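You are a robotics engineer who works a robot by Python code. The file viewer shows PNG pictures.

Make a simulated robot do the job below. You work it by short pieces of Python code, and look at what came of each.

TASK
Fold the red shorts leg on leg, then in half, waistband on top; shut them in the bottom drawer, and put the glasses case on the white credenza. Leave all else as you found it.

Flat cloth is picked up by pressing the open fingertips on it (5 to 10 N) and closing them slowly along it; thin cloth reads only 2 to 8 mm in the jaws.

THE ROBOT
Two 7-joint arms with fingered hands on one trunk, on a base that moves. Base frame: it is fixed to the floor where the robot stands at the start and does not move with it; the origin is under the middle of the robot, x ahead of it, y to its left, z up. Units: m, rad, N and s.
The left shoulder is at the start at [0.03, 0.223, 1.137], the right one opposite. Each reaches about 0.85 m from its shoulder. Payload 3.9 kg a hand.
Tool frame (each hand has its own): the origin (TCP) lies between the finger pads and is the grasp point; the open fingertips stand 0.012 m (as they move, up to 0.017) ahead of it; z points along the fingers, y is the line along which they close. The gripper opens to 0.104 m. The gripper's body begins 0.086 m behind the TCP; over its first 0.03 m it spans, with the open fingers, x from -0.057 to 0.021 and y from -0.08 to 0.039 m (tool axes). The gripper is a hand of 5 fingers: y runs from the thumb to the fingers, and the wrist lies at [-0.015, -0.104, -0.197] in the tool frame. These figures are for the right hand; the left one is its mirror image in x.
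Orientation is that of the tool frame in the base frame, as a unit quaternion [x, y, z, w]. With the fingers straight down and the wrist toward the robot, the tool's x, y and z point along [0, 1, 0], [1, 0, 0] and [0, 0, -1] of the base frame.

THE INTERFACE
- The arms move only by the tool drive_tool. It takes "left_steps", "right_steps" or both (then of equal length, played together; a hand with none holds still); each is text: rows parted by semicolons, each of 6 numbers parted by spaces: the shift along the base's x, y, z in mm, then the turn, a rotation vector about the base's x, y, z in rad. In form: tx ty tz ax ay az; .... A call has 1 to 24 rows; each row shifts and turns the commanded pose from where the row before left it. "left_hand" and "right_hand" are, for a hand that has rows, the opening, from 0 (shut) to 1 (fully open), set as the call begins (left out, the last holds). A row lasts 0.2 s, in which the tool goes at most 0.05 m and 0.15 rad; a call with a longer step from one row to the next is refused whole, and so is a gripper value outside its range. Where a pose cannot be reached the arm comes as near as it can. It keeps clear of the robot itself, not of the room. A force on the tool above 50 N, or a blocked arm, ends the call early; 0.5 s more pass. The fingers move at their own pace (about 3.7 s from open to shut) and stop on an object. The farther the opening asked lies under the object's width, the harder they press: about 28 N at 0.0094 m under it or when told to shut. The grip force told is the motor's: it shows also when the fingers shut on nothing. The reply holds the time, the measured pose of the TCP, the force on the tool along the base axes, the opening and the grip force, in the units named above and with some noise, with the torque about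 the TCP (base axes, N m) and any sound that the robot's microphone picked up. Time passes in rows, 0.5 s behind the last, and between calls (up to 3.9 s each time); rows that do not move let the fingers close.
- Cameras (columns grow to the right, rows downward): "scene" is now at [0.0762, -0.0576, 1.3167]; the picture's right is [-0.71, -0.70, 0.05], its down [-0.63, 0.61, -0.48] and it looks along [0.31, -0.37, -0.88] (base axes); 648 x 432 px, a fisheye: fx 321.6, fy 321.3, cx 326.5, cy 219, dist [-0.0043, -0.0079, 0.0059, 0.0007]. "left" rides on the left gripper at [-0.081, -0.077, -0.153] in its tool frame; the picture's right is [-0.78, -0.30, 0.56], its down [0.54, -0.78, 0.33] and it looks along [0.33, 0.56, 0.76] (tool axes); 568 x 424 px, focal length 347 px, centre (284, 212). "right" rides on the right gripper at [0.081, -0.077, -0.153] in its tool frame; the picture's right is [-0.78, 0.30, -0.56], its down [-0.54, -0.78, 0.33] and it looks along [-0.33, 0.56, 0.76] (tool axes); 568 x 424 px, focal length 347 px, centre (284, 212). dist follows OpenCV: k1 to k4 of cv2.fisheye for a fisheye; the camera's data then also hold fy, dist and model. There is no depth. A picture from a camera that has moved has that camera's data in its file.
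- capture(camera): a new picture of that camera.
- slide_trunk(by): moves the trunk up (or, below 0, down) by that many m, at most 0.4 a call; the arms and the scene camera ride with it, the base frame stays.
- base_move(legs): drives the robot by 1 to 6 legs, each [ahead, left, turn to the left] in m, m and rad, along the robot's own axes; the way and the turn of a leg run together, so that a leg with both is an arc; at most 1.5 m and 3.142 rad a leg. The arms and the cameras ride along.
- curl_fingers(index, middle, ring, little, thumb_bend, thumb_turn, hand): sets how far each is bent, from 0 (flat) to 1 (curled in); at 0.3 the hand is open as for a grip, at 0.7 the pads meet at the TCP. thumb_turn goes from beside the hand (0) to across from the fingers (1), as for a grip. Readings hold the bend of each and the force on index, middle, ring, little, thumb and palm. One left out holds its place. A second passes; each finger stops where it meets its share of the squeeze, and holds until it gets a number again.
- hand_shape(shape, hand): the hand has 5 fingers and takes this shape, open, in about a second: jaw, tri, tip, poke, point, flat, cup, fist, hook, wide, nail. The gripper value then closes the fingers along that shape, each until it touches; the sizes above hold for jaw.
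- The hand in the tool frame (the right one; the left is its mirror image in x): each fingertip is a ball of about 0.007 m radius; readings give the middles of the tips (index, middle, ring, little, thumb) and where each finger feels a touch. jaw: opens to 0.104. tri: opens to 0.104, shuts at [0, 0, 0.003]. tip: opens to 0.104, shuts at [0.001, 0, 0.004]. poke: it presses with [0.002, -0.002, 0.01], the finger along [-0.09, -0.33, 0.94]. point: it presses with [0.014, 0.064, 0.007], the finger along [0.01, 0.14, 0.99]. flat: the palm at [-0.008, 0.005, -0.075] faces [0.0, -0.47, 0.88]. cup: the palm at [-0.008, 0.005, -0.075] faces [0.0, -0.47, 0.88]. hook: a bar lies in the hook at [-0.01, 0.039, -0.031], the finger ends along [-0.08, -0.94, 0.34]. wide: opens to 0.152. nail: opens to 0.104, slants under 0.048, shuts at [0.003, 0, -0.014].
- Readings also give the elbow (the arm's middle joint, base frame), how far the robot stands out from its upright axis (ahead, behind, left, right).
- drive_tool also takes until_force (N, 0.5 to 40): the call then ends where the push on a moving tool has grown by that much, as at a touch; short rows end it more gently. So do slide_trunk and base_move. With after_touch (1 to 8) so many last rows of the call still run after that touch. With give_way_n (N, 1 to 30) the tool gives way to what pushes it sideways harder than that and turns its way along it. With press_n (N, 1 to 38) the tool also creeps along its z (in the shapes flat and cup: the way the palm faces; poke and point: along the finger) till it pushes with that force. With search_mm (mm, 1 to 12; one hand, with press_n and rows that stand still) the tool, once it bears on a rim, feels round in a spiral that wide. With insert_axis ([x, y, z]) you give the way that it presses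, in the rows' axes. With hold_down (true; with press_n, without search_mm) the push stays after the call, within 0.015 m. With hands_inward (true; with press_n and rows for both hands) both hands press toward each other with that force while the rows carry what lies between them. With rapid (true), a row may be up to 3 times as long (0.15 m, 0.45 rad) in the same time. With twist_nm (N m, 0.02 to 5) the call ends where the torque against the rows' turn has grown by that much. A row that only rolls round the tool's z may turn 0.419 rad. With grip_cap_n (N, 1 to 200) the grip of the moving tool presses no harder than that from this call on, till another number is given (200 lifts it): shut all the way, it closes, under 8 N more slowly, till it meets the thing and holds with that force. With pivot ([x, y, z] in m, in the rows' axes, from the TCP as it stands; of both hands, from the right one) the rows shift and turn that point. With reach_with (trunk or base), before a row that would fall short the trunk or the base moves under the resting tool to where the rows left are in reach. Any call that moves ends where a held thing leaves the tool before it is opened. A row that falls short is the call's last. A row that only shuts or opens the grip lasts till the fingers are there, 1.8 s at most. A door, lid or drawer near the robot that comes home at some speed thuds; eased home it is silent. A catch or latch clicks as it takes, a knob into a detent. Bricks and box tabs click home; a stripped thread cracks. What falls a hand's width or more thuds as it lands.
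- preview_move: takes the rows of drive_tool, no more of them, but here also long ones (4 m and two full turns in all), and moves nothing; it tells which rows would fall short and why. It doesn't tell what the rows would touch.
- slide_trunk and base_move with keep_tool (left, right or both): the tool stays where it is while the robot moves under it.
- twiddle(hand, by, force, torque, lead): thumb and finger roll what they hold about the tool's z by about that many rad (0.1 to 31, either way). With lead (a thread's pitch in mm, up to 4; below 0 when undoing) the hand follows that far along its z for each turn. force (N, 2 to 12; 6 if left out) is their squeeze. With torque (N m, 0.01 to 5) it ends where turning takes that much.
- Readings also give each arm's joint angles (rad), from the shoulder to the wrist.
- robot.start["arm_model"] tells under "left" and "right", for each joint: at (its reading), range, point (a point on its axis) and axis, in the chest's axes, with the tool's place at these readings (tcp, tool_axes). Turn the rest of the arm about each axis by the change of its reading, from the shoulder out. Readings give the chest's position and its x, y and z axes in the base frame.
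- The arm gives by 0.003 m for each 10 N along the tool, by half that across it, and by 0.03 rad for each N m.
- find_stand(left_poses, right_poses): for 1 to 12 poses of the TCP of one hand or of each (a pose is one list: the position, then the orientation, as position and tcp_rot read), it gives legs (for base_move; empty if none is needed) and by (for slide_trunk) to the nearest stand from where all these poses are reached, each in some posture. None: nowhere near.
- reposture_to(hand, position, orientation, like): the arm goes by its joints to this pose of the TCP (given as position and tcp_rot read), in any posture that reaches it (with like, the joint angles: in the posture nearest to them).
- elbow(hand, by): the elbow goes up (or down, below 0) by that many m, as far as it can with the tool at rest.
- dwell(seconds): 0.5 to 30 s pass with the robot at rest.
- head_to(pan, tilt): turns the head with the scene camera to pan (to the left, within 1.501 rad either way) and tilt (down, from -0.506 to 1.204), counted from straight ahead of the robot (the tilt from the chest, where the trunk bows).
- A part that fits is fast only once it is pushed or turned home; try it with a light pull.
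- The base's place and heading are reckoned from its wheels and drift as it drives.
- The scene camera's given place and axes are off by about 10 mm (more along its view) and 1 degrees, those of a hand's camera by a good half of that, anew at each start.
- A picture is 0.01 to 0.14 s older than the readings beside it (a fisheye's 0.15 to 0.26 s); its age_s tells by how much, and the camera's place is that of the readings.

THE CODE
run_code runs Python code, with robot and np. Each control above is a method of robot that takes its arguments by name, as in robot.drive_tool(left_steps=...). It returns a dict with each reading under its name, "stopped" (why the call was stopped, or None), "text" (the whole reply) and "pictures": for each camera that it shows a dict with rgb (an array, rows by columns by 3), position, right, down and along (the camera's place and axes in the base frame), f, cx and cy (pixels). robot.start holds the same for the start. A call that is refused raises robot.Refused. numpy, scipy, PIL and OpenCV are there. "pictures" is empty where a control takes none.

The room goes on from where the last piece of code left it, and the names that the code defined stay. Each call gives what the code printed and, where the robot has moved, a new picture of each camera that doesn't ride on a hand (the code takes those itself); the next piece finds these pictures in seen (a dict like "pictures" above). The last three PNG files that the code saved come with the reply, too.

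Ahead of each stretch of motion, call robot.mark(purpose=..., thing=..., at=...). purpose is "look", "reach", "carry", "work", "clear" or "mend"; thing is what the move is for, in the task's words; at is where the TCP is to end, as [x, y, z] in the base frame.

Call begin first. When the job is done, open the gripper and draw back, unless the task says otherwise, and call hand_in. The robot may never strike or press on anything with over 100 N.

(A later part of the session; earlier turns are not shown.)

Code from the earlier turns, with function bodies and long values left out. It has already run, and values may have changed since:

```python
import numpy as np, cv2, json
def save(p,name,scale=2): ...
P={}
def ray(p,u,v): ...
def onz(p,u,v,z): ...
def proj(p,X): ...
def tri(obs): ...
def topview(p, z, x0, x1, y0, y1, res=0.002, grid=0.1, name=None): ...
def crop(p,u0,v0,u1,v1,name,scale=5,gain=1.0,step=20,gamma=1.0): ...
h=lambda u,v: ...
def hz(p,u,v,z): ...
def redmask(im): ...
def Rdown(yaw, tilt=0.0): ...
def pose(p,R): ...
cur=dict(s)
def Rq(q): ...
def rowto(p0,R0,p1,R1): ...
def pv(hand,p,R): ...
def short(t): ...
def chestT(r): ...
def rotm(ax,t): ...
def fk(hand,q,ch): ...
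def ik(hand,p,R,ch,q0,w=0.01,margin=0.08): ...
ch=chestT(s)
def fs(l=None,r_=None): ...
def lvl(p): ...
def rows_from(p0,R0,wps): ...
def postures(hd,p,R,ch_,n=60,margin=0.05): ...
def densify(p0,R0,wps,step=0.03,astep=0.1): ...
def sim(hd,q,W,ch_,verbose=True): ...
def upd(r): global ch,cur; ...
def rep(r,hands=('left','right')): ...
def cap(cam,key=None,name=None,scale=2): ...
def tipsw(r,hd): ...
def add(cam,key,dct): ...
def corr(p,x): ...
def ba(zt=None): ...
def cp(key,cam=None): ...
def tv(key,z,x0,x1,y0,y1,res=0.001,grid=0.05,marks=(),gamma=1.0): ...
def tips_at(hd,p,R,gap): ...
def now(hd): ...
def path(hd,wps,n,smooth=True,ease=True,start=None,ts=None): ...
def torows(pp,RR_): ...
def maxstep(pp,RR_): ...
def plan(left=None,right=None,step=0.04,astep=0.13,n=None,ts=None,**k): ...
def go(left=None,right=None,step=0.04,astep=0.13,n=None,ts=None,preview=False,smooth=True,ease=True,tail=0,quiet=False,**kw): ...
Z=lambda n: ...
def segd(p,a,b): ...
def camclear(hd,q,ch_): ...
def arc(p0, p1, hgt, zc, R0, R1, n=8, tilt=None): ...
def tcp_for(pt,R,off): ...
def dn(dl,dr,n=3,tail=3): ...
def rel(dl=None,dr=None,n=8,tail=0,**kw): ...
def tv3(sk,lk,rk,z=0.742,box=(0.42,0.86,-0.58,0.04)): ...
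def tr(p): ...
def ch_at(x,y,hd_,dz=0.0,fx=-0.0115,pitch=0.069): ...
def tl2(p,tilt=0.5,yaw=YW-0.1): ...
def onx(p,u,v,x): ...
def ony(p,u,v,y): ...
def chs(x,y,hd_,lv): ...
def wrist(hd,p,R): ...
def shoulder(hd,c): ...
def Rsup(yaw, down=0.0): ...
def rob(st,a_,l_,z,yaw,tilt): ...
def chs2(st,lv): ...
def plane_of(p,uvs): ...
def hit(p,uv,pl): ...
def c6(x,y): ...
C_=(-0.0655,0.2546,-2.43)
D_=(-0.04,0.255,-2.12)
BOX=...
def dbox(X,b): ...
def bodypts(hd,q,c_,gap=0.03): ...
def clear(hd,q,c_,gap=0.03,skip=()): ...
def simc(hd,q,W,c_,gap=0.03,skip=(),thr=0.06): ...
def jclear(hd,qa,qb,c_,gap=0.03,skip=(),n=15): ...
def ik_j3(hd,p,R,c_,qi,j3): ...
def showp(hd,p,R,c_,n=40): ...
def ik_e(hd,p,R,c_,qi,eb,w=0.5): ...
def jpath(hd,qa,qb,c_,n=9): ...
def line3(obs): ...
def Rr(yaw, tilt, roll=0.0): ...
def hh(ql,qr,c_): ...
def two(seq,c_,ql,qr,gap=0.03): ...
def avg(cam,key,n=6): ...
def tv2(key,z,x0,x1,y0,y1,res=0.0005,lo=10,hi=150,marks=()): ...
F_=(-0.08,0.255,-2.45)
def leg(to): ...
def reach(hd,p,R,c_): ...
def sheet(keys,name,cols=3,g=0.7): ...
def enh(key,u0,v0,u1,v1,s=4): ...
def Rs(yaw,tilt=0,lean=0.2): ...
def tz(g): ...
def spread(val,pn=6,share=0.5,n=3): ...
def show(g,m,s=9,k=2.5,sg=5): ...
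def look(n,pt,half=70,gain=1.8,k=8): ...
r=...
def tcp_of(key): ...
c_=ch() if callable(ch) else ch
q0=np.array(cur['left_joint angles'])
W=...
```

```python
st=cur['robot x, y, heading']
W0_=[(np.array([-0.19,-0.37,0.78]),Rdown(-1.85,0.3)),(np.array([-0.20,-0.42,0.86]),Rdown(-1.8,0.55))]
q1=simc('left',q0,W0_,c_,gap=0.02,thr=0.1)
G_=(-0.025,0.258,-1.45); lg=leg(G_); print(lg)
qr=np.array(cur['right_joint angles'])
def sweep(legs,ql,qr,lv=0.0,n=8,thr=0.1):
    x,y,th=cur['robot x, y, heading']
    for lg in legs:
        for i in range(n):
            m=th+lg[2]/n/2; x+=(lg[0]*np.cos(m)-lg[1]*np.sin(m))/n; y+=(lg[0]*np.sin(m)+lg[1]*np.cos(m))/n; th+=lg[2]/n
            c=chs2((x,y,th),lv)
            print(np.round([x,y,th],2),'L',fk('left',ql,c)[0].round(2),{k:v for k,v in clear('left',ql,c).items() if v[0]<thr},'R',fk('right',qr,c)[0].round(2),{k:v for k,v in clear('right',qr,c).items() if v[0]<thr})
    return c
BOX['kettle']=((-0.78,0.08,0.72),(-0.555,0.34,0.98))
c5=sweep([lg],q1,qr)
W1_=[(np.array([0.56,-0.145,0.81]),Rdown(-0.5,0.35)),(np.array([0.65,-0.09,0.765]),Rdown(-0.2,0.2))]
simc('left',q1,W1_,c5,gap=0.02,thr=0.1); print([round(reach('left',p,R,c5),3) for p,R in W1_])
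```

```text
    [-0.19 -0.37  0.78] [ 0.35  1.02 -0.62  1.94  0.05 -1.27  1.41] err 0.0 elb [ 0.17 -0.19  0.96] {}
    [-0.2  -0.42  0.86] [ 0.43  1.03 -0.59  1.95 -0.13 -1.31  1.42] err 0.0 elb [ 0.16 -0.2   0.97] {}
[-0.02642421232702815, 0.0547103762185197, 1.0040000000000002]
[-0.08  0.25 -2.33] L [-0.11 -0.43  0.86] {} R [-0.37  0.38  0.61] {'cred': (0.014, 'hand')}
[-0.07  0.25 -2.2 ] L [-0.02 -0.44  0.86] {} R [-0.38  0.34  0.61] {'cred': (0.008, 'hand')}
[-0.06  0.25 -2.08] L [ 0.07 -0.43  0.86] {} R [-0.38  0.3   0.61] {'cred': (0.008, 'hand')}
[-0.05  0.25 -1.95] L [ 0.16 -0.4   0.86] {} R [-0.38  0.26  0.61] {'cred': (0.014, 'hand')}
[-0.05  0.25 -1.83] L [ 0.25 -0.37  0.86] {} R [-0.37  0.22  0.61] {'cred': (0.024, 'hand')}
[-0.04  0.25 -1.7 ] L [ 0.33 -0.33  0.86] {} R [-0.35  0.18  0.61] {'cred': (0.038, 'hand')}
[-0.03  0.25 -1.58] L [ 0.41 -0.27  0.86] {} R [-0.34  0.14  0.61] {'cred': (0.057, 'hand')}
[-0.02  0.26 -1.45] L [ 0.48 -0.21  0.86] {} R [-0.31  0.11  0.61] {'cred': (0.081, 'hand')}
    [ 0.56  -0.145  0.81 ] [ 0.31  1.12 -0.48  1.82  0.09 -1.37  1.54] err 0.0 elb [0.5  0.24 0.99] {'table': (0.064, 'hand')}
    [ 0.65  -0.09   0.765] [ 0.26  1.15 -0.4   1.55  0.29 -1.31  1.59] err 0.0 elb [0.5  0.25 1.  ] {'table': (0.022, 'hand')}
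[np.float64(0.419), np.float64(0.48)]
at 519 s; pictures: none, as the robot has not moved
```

```python
def legs_to(stands):
    out=[]; x,y,th=cur['robot x, y, heading']
    for to in stands:
        dth=to[2]-th; d=np.array([to[0]-x,to[1]-y]); m=th+dth/2; k=1 if abs(dth)<1e-6 else (dth/2)/np.sin(dth/2)
        out.append([float(k*(d[0]*np.cos(m)+d[1]*np.sin(m))),float(k*(-d[0]*np.sin(m)+d[1]*np.cos(m))),float(dth)]); x,y,th=to
    return out
LG=legs_to([(-0.035,0.26,-2.25),(-0.02,0.26,-1.5)])
c5=sweep(LG,q1,qr,n=4)
robot.mark(purpose='mend',thing='red shorts',at=[0.46,-0.23,0.86])
r=go(W0_,step=0.03,astep=0.1)
r=upd(robot.base_move(legs=LG)); rep(r)
look(115,[0.35,-0.3,0.75],half=110,gain=1.2,k=3)
```

```text
[-0.07  0.25 -2.4 ] L [-0.16 -0.43  0.86] {} R [-0.36  0.4   0.61] {'cred': (0.03, 'hand')}
[-0.06  0.26 -2.35] L [-0.11 -0.43  0.86] {} R [-0.35  0.39  0.61] {'cred': (0.035, 'hand')}
[-0.05  0.26 -2.3 ] L [-0.07 -0.43  0.86] {} R [-0.35  0.38  0.61] {'cred': (0.04, 'hand')}
[-0.03  0.26 -2.25] L [-0.02 -0.43  0.86] {} R [-0.34  0.36  0.61] {'cred': (0.046, 'hand')}
[-0.03  0.26 -2.06] L [ 0.11 -0.41  0.86] {} R [-0.35  0.3   0.61] {'cred': (0.037, 'hand')}
[-0.03  0.26 -1.87] L [ 0.24 -0.37  0.86] {} R [-0.35  0.24  0.61] {'cred': (0.041, 'hand')}
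[-0.02  0.26 -1.69] L [ 0.36 -0.31  0.86] {} R [-0.34  0.18  0.61] {'cred': (0.054, 'hand')}
[-0.02  0.26 -1.5 ] L [ 0.46 -0.23  0.86] {} R [-0.31  0.13  0.61] {'cred': (0.078, 'hand')}
t 521.2 stopped None {"left joints allow a turn about the tool's z of": [1.047, -3.491], 'stops so far': '2, the hardest at 69 N'}
left p [-0.1997, -0.4193, 0.8602] q [0.956, -0.111, -0.03, 0.269] F [-0.3, 0.0, -2.9] gap 0.0 grip 13.7 ff [0.0, 0.0, 0.0, 0.0, 0.1, 0.0]
     j [0.433, 1.042, -0.597, 1.948, -0.122, -1.304, 1.431] elbow [0.157, -0.198, 0.977]
base [-0.0831, 0.254, -2.454] chest [-0.0694, 0.2629, 1.1372] trunk [-0.252, 0.139] out [0.54, 0.39, 0.58, 0.38]
t 524.3 stopped None {'stops so far': '2, the hardest at 69 N'}
left p [0.4612, -0.2302, 0.8607] q [0.902, 0.337, 0.095, 0.253] F [-3.0, -0.6, -2.0] gap 0.0 grip 14.0 ff [0.1, 0.0, 0.0, 0.2, 0.0, 0.1]
     j [0.433, 1.042, -0.595, 1.95, -0.12, -1.302, 1.431] elbow [0.491, 0.189, 0.977]
right p [-0.3116, 0.1295, 0.6083] q [0.998, 0.036, 0.002, 0.053] F [1.0, 0.0, -0.4] gap 0.0307 grip 0.0 ff [0.1, 0.1, 0.0, 0.0, 0.0, 0.0]
     j [-1.066, 0.307, 0.131, 2.068, 0.176, -0.195, 0.155] elbow [-0.356, 0.485, 0.986]
base [-0.0172, 0.2633, -1.504] chest [-0.0158, 0.2744, 1.1372] trunk [-0.252, 0.139] out [0.54, 0.39, 0.58, 0.38]
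at 525 s; pictures: scene, a.png, c.png
```

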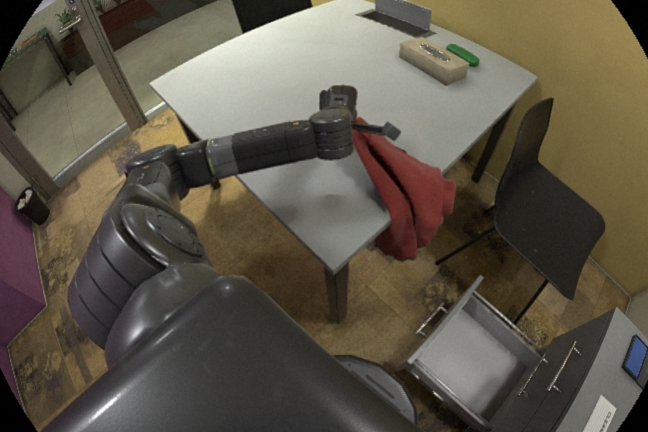

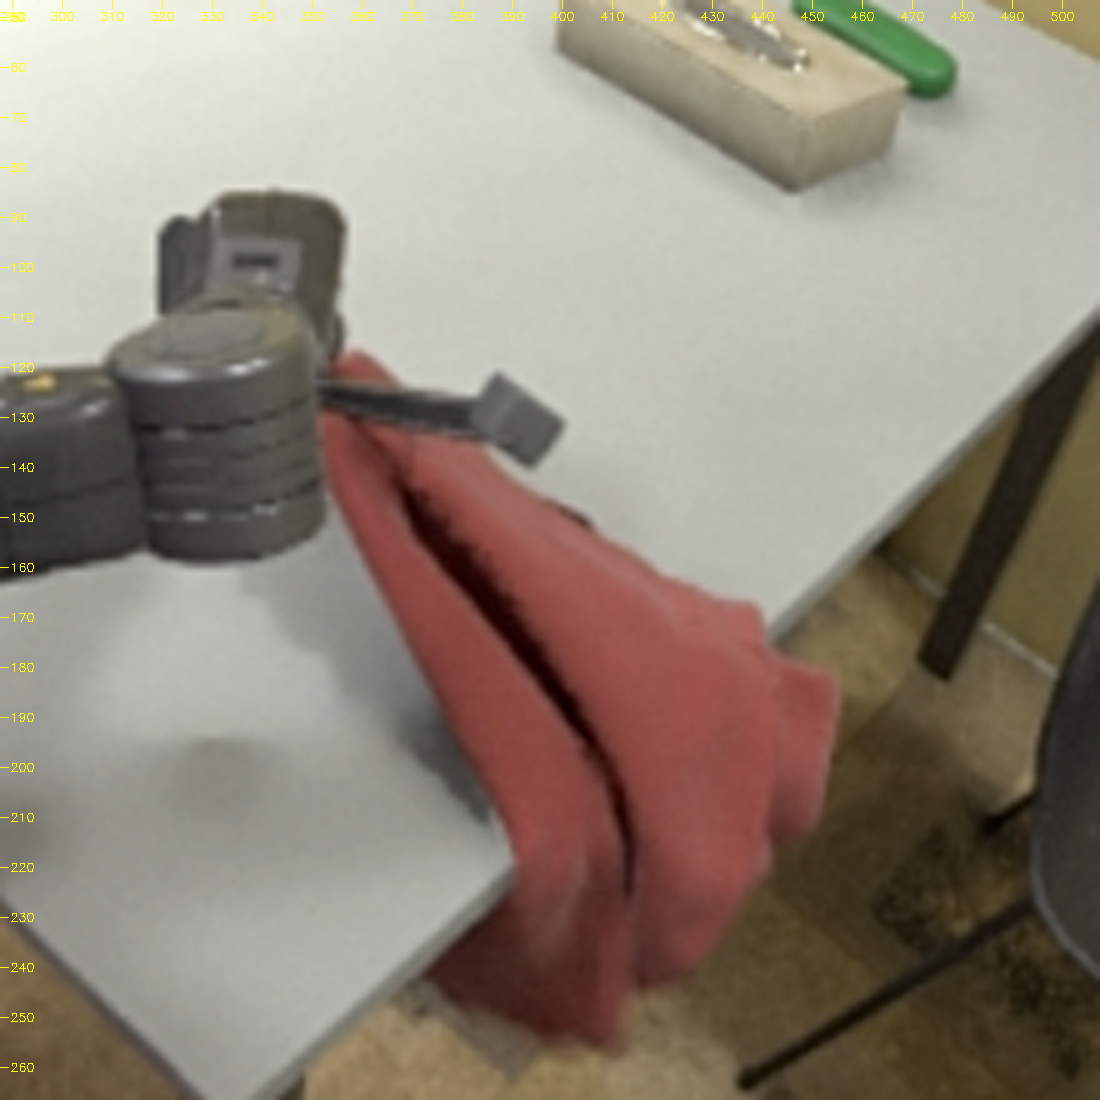

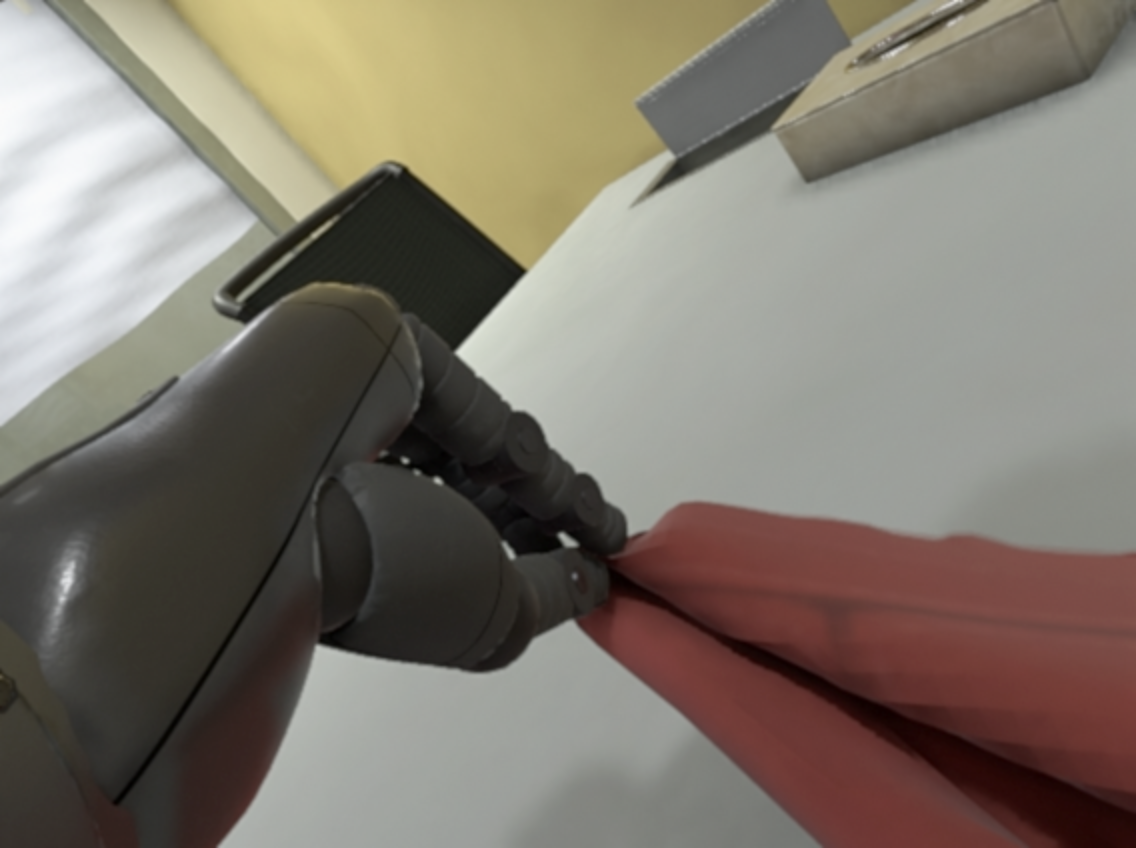

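```python
print(cur.keys())
avg('scene','s116',3)
avg('left','l116',3)
save(P['s116']['rgb'],'a.png') if False else None
from PIL import Image
Image.fromarray(np.clip(P['s116']['rgb'],0,255).astype(np.uint8)).resize((1296,864),Image.LANCZOS).save('a.png')
Image.fromarray(np.clip(P['l116']['rgb'],0,255).astype(np.uint8)).resize((1136,848),Image.LANCZOS).save('c.png')
```

```text
dict_keys(['stopped', 'text', 'time', 'left_position', 'left_tcp_rot', 'left_force', 'left_wrist_torque', 'left_finger_gap', 'left_gripper_force', 'left_shape', 'left_bend', 'left_finger forces', 'left_fingertips', 'left_joint angles', 'left_elbow', 'right_position', 'right_tcp_rot', 'right_force', 'right_wrist_torque', 'right_finger_gap', 'right_gripper_force', 'right_shape', 'right_bend', 'right_finger forces', 'right_fingertips', 'right_joint angles', 'right_elbow', 'trunk travel left (down, up)', 'robot x, y, heading', 'stands out', 'chest position', 'chest axes', 'head pan, tilt', 'pictures', 'arm_model', "left joints allow a turn about the tool's z of", "right joints allow a turn about the tool's z of", 'left_mean force', 'right_mean force', 'stops so far', 'stopped in row 10 (right hand)', 'stopped in row 20 (right hand)', 'left_touch', 'stopped in row 7 (left hand)', 'left hand out of reach, approached as far as the arm can', 'stopped in row 11 (left hand)', 'stopped in row 9 (left hand)', 'stopped in row 3 (left hand)', 'stopped in row 10 (left hand)', 'stopped in row 4 (left hand)', 'stopped in row 12 (left hand)', 'stopped in row 6 (left hand)'])
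at 529 s; pictures: a.png, c.png
```

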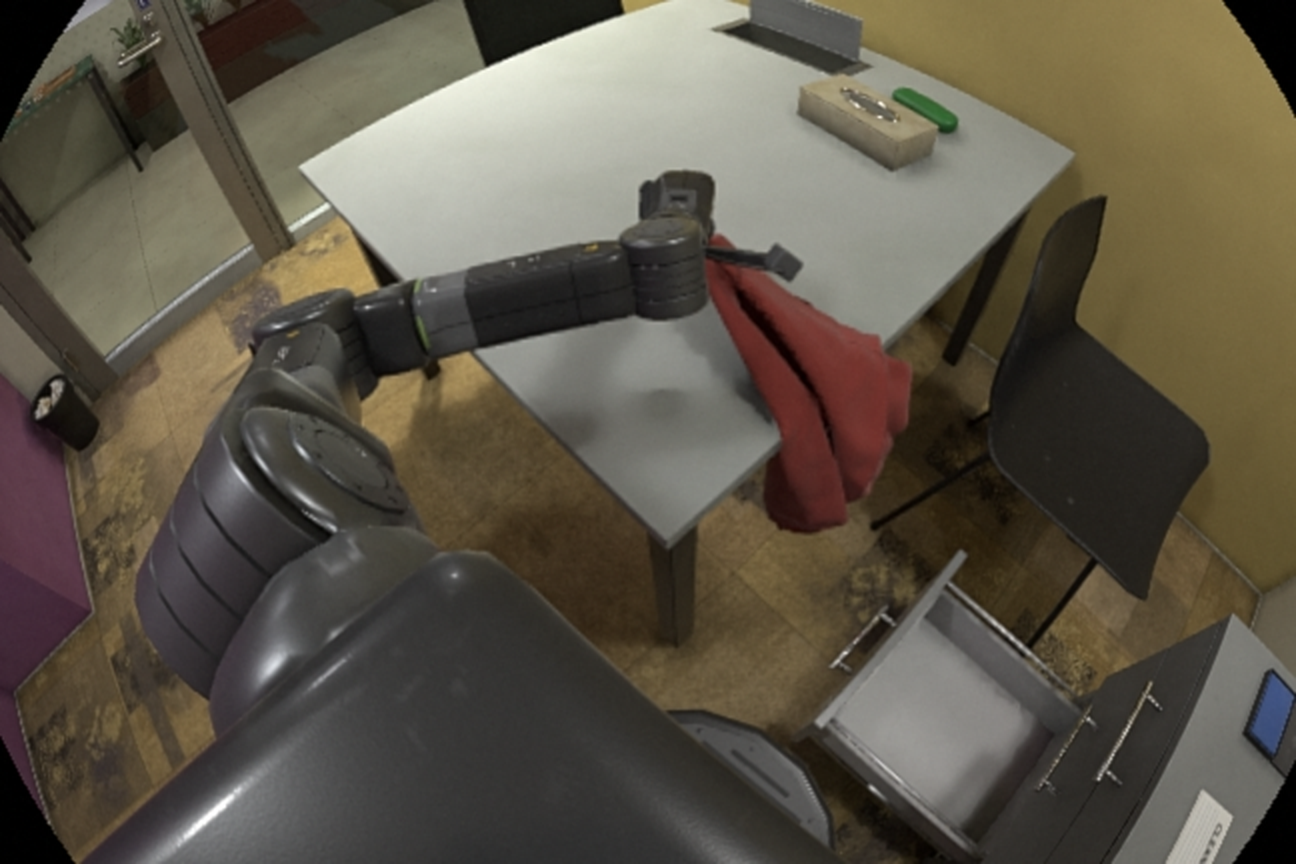

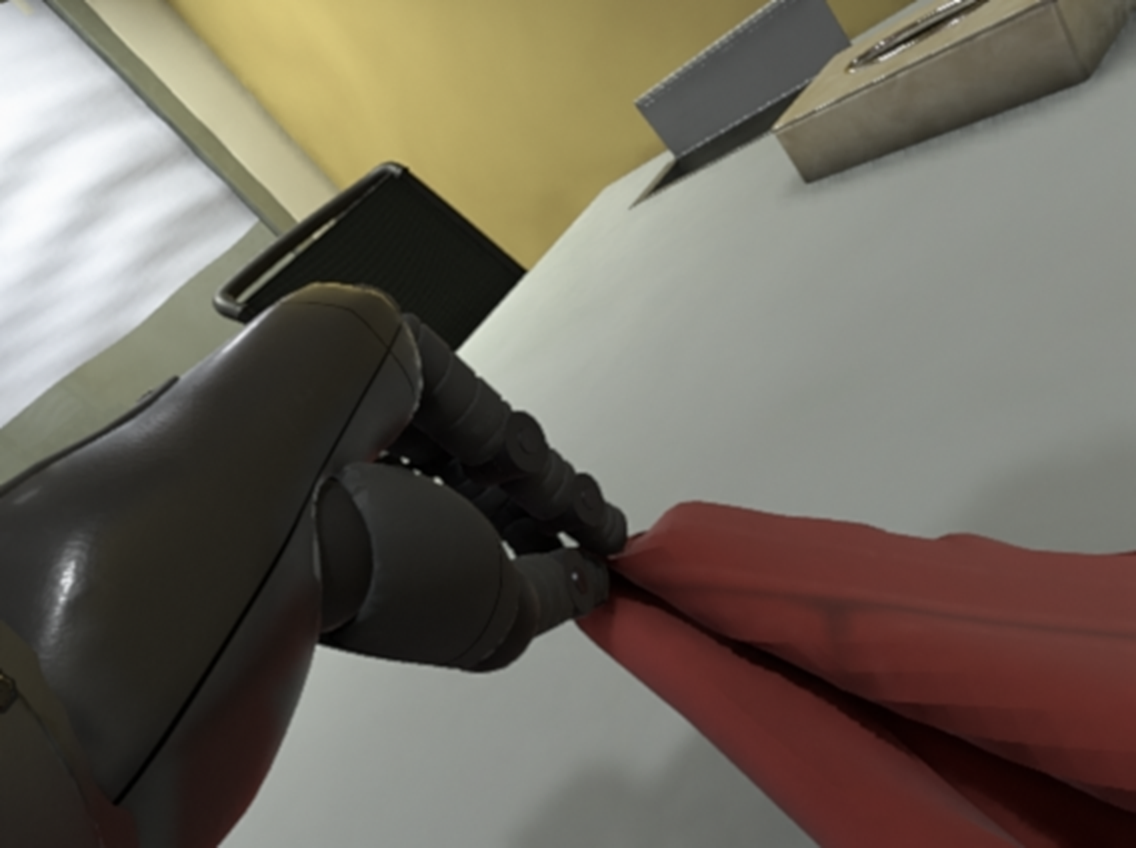

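```python
print(now('left'))
print(BOX)
```

```text
(array([ 0.4612, -0.2302,  0.8607]), array([[ 0.7549,  0.5598,  0.3418],
       [ 0.6559, -0.6449, -0.3923],
       [ 0.0009,  0.5203, -0.854 ]]))
{'table': ((0.24, -1.17, 0.695), (1.4, 0.015, 0.73)), 'tleg': ((0.3, -0.07, 0), (0.335, -0.02, 0.7)), 'cab': ((-0.95, -0.463, 0.295), (-0.389, -0.041, 0.657)), 'h1': ((-0.39, -0.338, 0.56), (-0.345, -0.167, 0.58)), 'h2': ((-0.39, -0.338, 0.394), (-0.345, -0.167, 0.41)), 'dfront': ((-0.024, -0.466, 0.04), (-0.006, -0.046, 0.3)), 'dinner': ((-0.037, -0.44, 0.04), (-0.024, -0.075, 0.2)), 'dnear': ((-0.39, -0.089, 0.04), (-0.024, -0.075, 0.245)), 'dfar': ((-0.39, -0.435, 0.04), (-0.024, -0.418, 0.245)), 'seat': ((-0.31, -0.97, 0.42), (0.14, -0.53, 0.48)), 'back': ((0.08, -0.97, 0.45), (0.2, -0.54, 0.81)), 'cred': ((-0.9, 0.03, 0), (-0.45, 1.7, 0.72)), 'cleg': ((-0.258, -0.58, 0.25), (-0.215, -0.546, 0.42)), 'dback': ((-0.47, -0.43, 0.04), (-0.452, -0.08, 0.245)), 'kettle': ((-0.78, 0.08, 0.72), (-0.555, 0.34, 0.98))}
at 529 s; pictures: none, as the robot has not moved
```

```python
W=[(np.array([0.56,-0.19,0.81]),Rdown(-0.55,0.4)),(np.array([0.66,-0.16,0.775]),Rdown(-0.35,0.3)),(np.array([0.77,-0.15,0.758]),Rdown(-0.25,0.25))]
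q=np.array(cur['left_joint angles'])
simc('left',q,W,ch())
go(W,preview=True)
```

```text
Traceback (most recent call last):
  File "code210", line 3, in <module>
    simc('left',q,W,ch())
                    ~~^^
TypeError: 'tuple' object is not callable
at 529 s; pictures: none, as the robot has not moved
```

```python
q=np.array(cur['left_joint angles'])
simc('left',q,W,ch)
go(W,preview=True)
```

```text
[ 0.56 -0.19  0.81] [ 0.37  1.08 -0.52  1.74  0.03 -1.34  1.52] err 0.0 elb [0.5  0.2  0.98] {}
    [ 0.66  -0.16   0.775] [ 0.37  1.1  -0.46  1.44  0.17 -1.21  1.51] err 0.0 elb [0.5  0.21 0.99] {'table': (0.029, 'hand')}
    [ 0.77  -0.15   0.758] [ 0.59  1.02 -0.46  0.92  0.25 -0.94  1.28] err 0.0 elb [0.49 0.17 0.99] {'table': (0.013, 'hand')}
12 rows: ['every row is in reach']
at 531 s; pictures: scene
```

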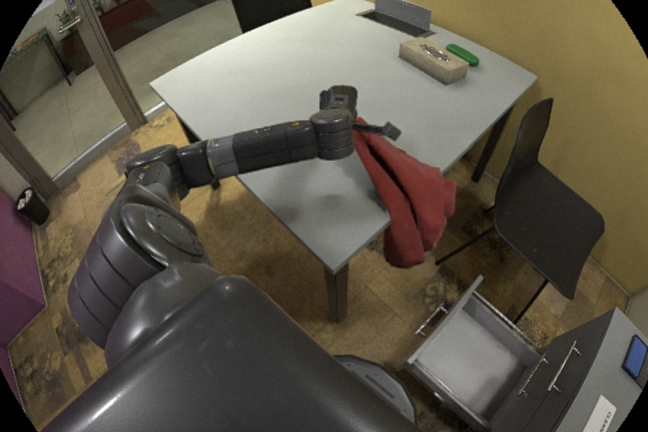

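```python
robot.mark(purpose='mend',thing='red shorts',at=[0.77,-0.15,0.758])
r=go(W,step=0.03)
look(117,[0.5,-0.25,0.73],half=110)
```

```text
t 534.6 stopped None {"left joints allow a turn about the tool's z of": [0.698, -0.698], 'stops so far': '2, the hardest at 69 N'}
left p [0.7698, -0.1501, 0.7588] q [0.784, 0.609, 0.075, 0.099] F [-0.6, 0.0, -0.1] gap 0.0 grip 14.2 ff [0.0, 0.0, 0.0, 0.1, 0.1, 0.0]
     j [0.576, 1.018, -0.429, 0.918, 0.244, -0.941, 1.264] elbow [0.489, 0.163, 0.987]
base [-0.0172, 0.2633, -1.504] chest [-0.0148, 0.2746, 1.1371] trunk [-0.252, 0.139] out [0.49, 0.39, 0.8, 0.38]
at 535 s; pictures: scene, a.png, c.png
```

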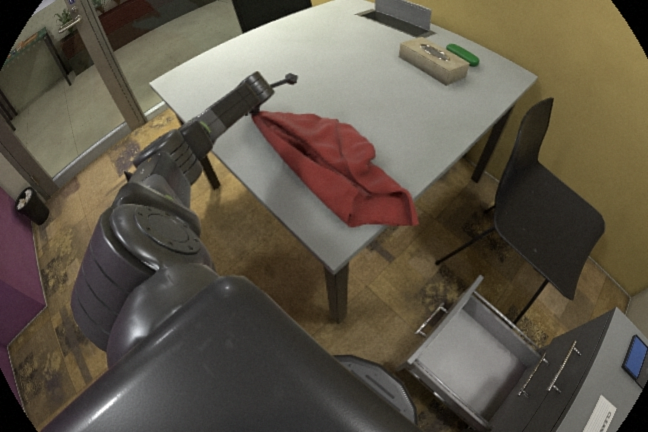

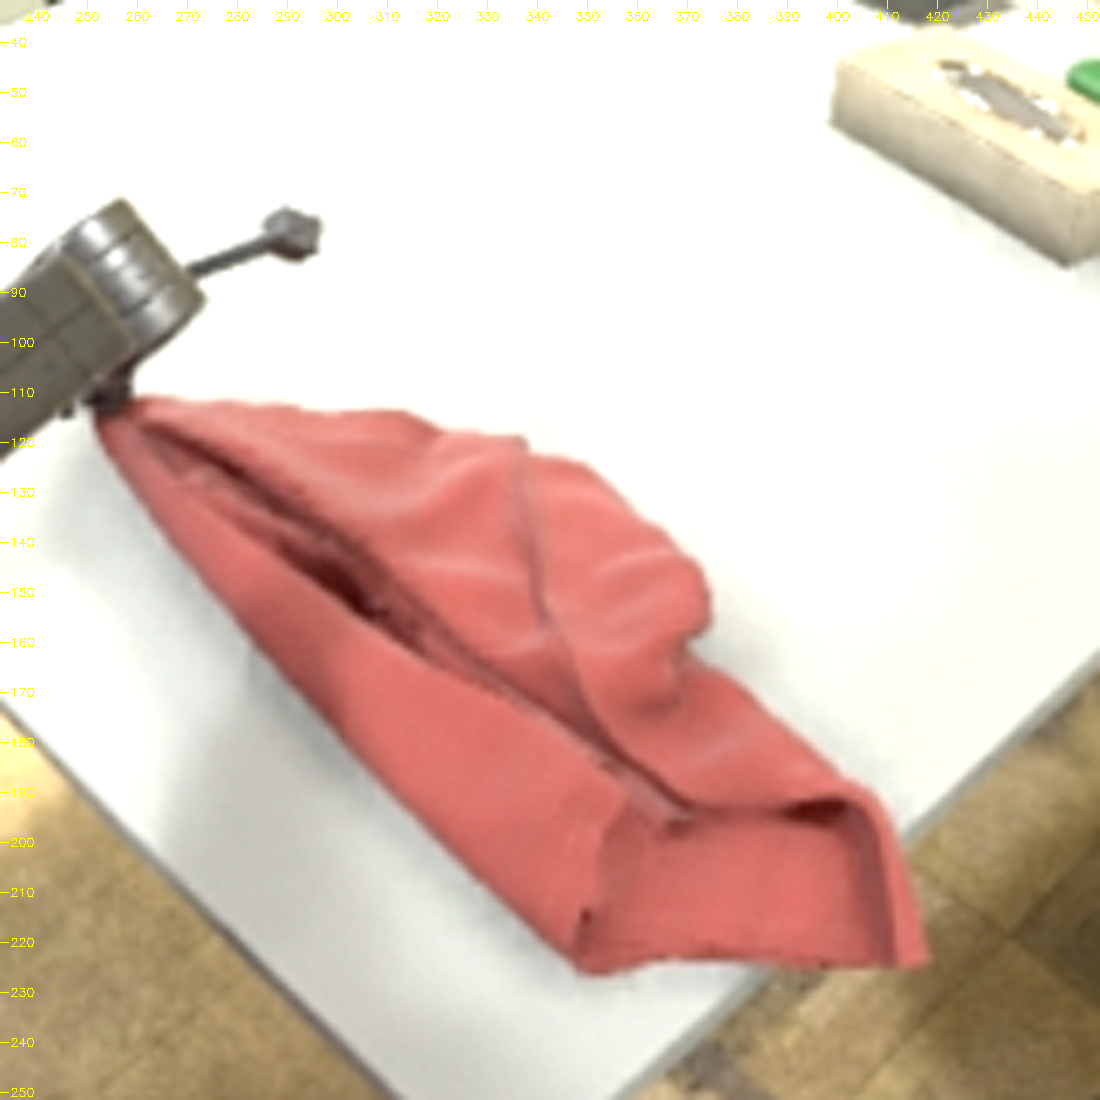

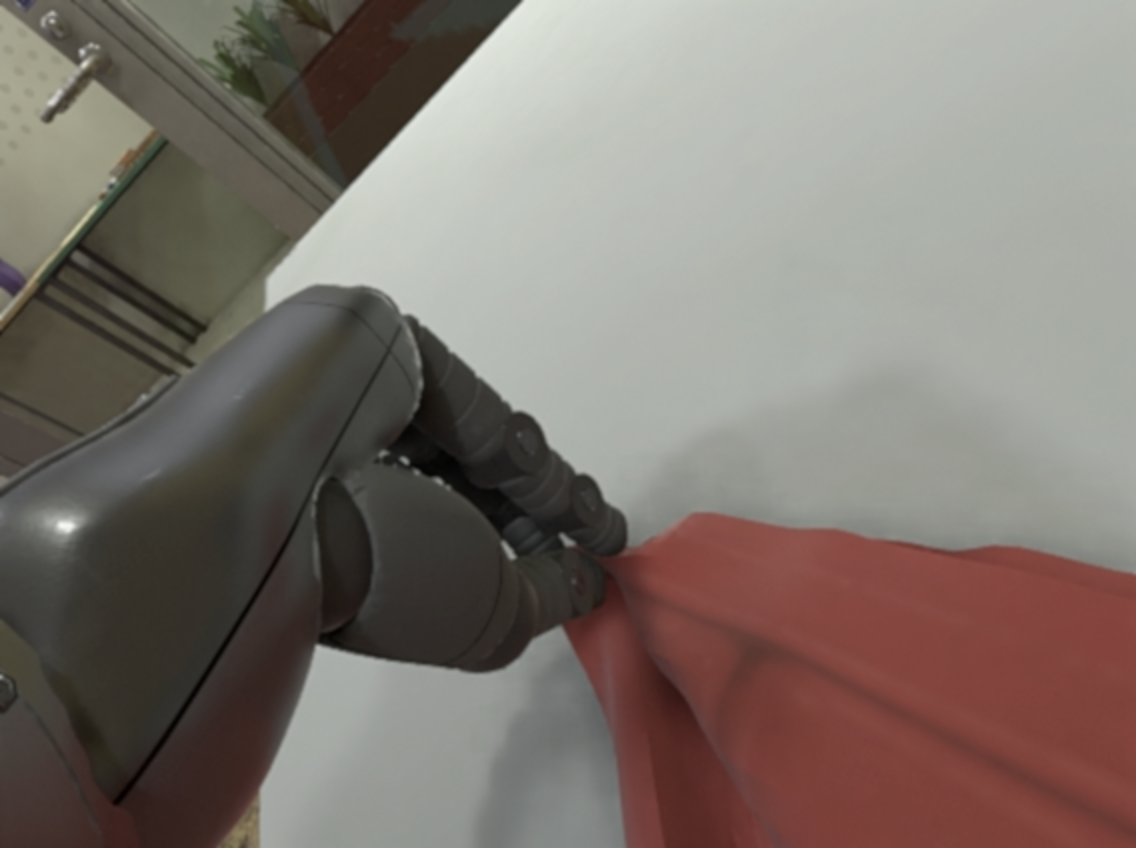

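```python
im=tv2('s117',0.74,0.15,0.85,-0.55,0.05,res=0.0006,lo=10,hi=190)
Image.fromarray(im).save('a.png')
cap('right','r117')
print(P['r117']['position'],P['r117']['along'])
```

```text
[-0.2366  0.2287  0.7516] [-0.2883 -0.6561 -0.6974]
at 535 s; pictures: a.png
```

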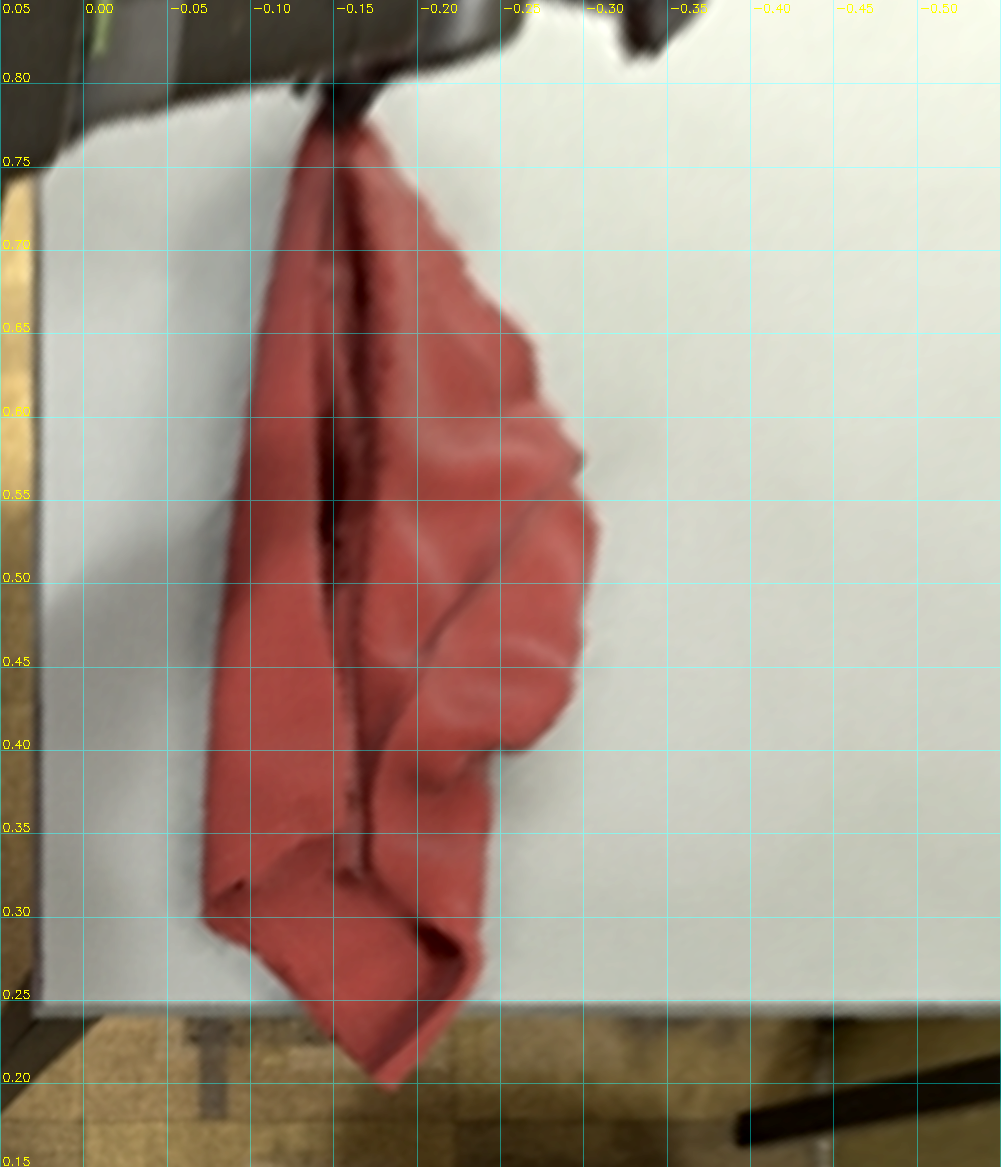

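```python
robot.mark(purpose='clear',thing='red shorts',at=[0.45,-0.08,0.93])
r=rel([0,0,0],n=4,left_hand=0.3)
W=[(np.array([0.765,-0.145,0.80]),Rdown(-0.27,0.25)),(np.array([0.62,-0.10,0.90]),Rdown(-0.6,0.25)),(np.array([0.42,-0.07,0.93]),Rdown(-1.1,0.2))]
simc('left',np.array(cur['left_joint angles']),W,ch)
r=go(W)
look(118,[0.5,-0.22,0.73],half=110,gain=1.3)
```

```text
t 536.4 stopped None {'left_mean force': [0.24, -0.19, -0.05], 'right_mean force': [0.83, 0.0, -0.29], "left joints allow a turn about the tool's z of": [0.698, -0.698], 'stops so far': '2, the hardest at 69 N'}
left p [0.7695, -0.1501, 0.7577] q [0.783, 0.609, 0.077, 0.099] F [0.4, -0.1, 0.0] gap 0.044 grip 0.1 ff [0.1, 0.1, 0.0, 0.0, 0.0, 0.1]
     j [0.576, 1.016, -0.431, 0.916, 0.241, -0.941, 1.265] elbow [0.489, 0.163, 0.986]
base [-0.0172, 0.2632, -1.504] chest [-0.0147, 0.2745, 1.1371] trunk [-0.252, 0.139] out [0.5, 0.39, 0.81, 0.38]
    [ 0.765 -0.145  0.8  ] [ 0.52  1.11 -0.4   1.09  0.32 -1.04  1.25] err 0.0 elb [0.51 0.19 1.  ] {'table': (0.033, 'hand')}
    [ 0.62 -0.1   0.9 ] [ 0.19  1.83 -0.56  1.93  0.61 -0.95  1.75] err 0.0 elb [0.53 0.26 1.21] {}
    [ 0.42 -0.07  0.93] [ 0.27  1.99 -0.58  2.47  0.53 -0.92  1.76] err 0.0 elb [0.52 0.28 1.26] {}
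t 540.1 stopped None {"left joints allow a turn about the tool's z of": [6.283, -0.698], 'stops so far': '2, the hardest at 69 N'}
left p [0.4207, -0.0694, 0.9301] q [0.968, 0.231, 0.023, 0.098] F [0.2, -0.1, -0.1] gap 0.044 grip 0.2 ff [0.0, 0.0, 0.0, 0.0, 0.1, 0.0]
     j [0.25, 2.016, -0.583, 2.466, 0.513, -0.89, 1.787] elbow [0.508, 0.274, 1.267]
base [-0.0172, 0.2633, -1.504] chest [-0.0154, 0.2754, 1.1375] trunk [-0.252, 0.139] out [0.41, 0.39, 0.6, 0.38]
at 540 s; pictures: scene, a.png, c.png
```

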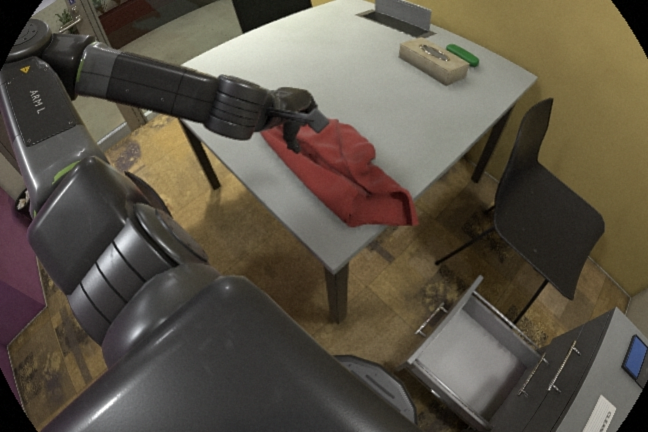

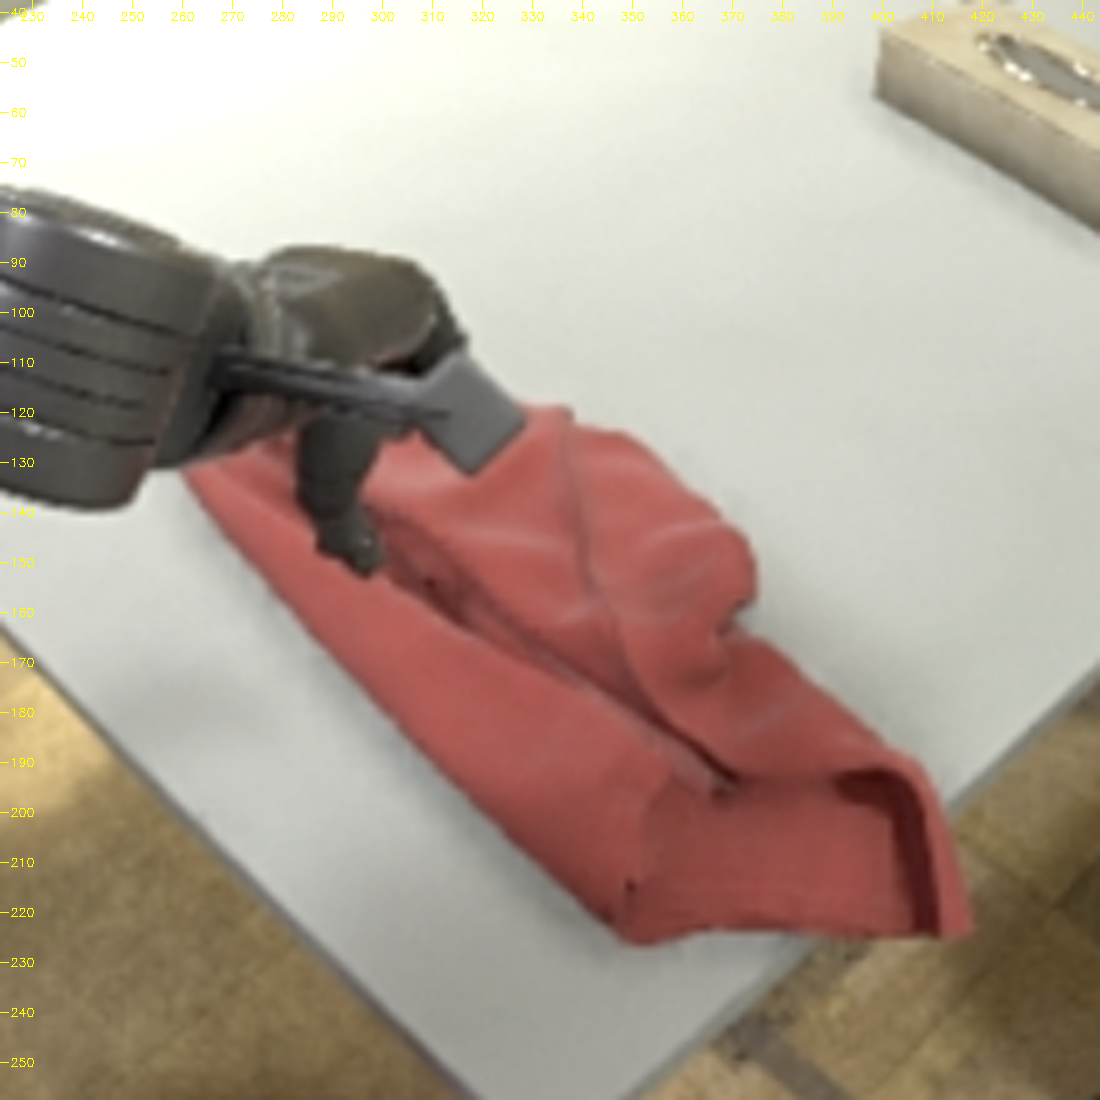

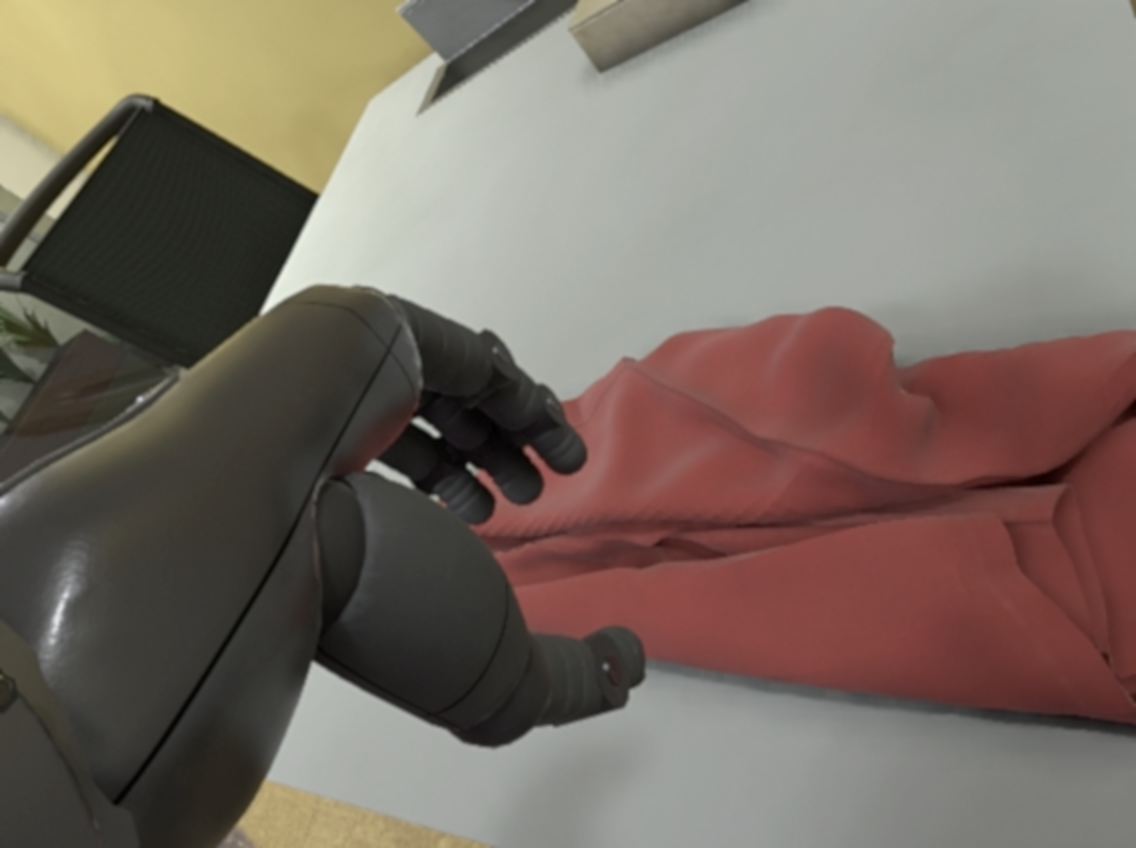

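```python
avg('left','l118',10)
a=np.asarray(P['l118']['rgb']).astype(np.float32)
def detail(a,box,s=3,sig=6,k=3.0):
    x0,y0,x1,y1=box
    g=a[y0:y1,x0:x1].astype(np.float32)
    g=cv2.resize(g,None,fx=s,fy=s,interpolation=cv2.INTER_CUBIC)
    l=g@np.array([0.6,0.25,0.15],np.float32)
    hp=l-cv2.GaussianBlur(l,(0,0),sig*s)
    o=g*1.2+np.clip(hp*k,-60,60)[...,None]
    return np.clip(o,0,255).astype(np.uint8)
Image.fromarray(detail(a,(220,130,568,380),4,4,5)).save('c.png')
im=tv2('l118',0.745,0.2,0.8,-0.38,-0.02,res=0.0005,lo=20,hi=150)
Image.fromarray(im).save('a.png')
```

```text
at 540 s; pictures: c.png, a.png
```

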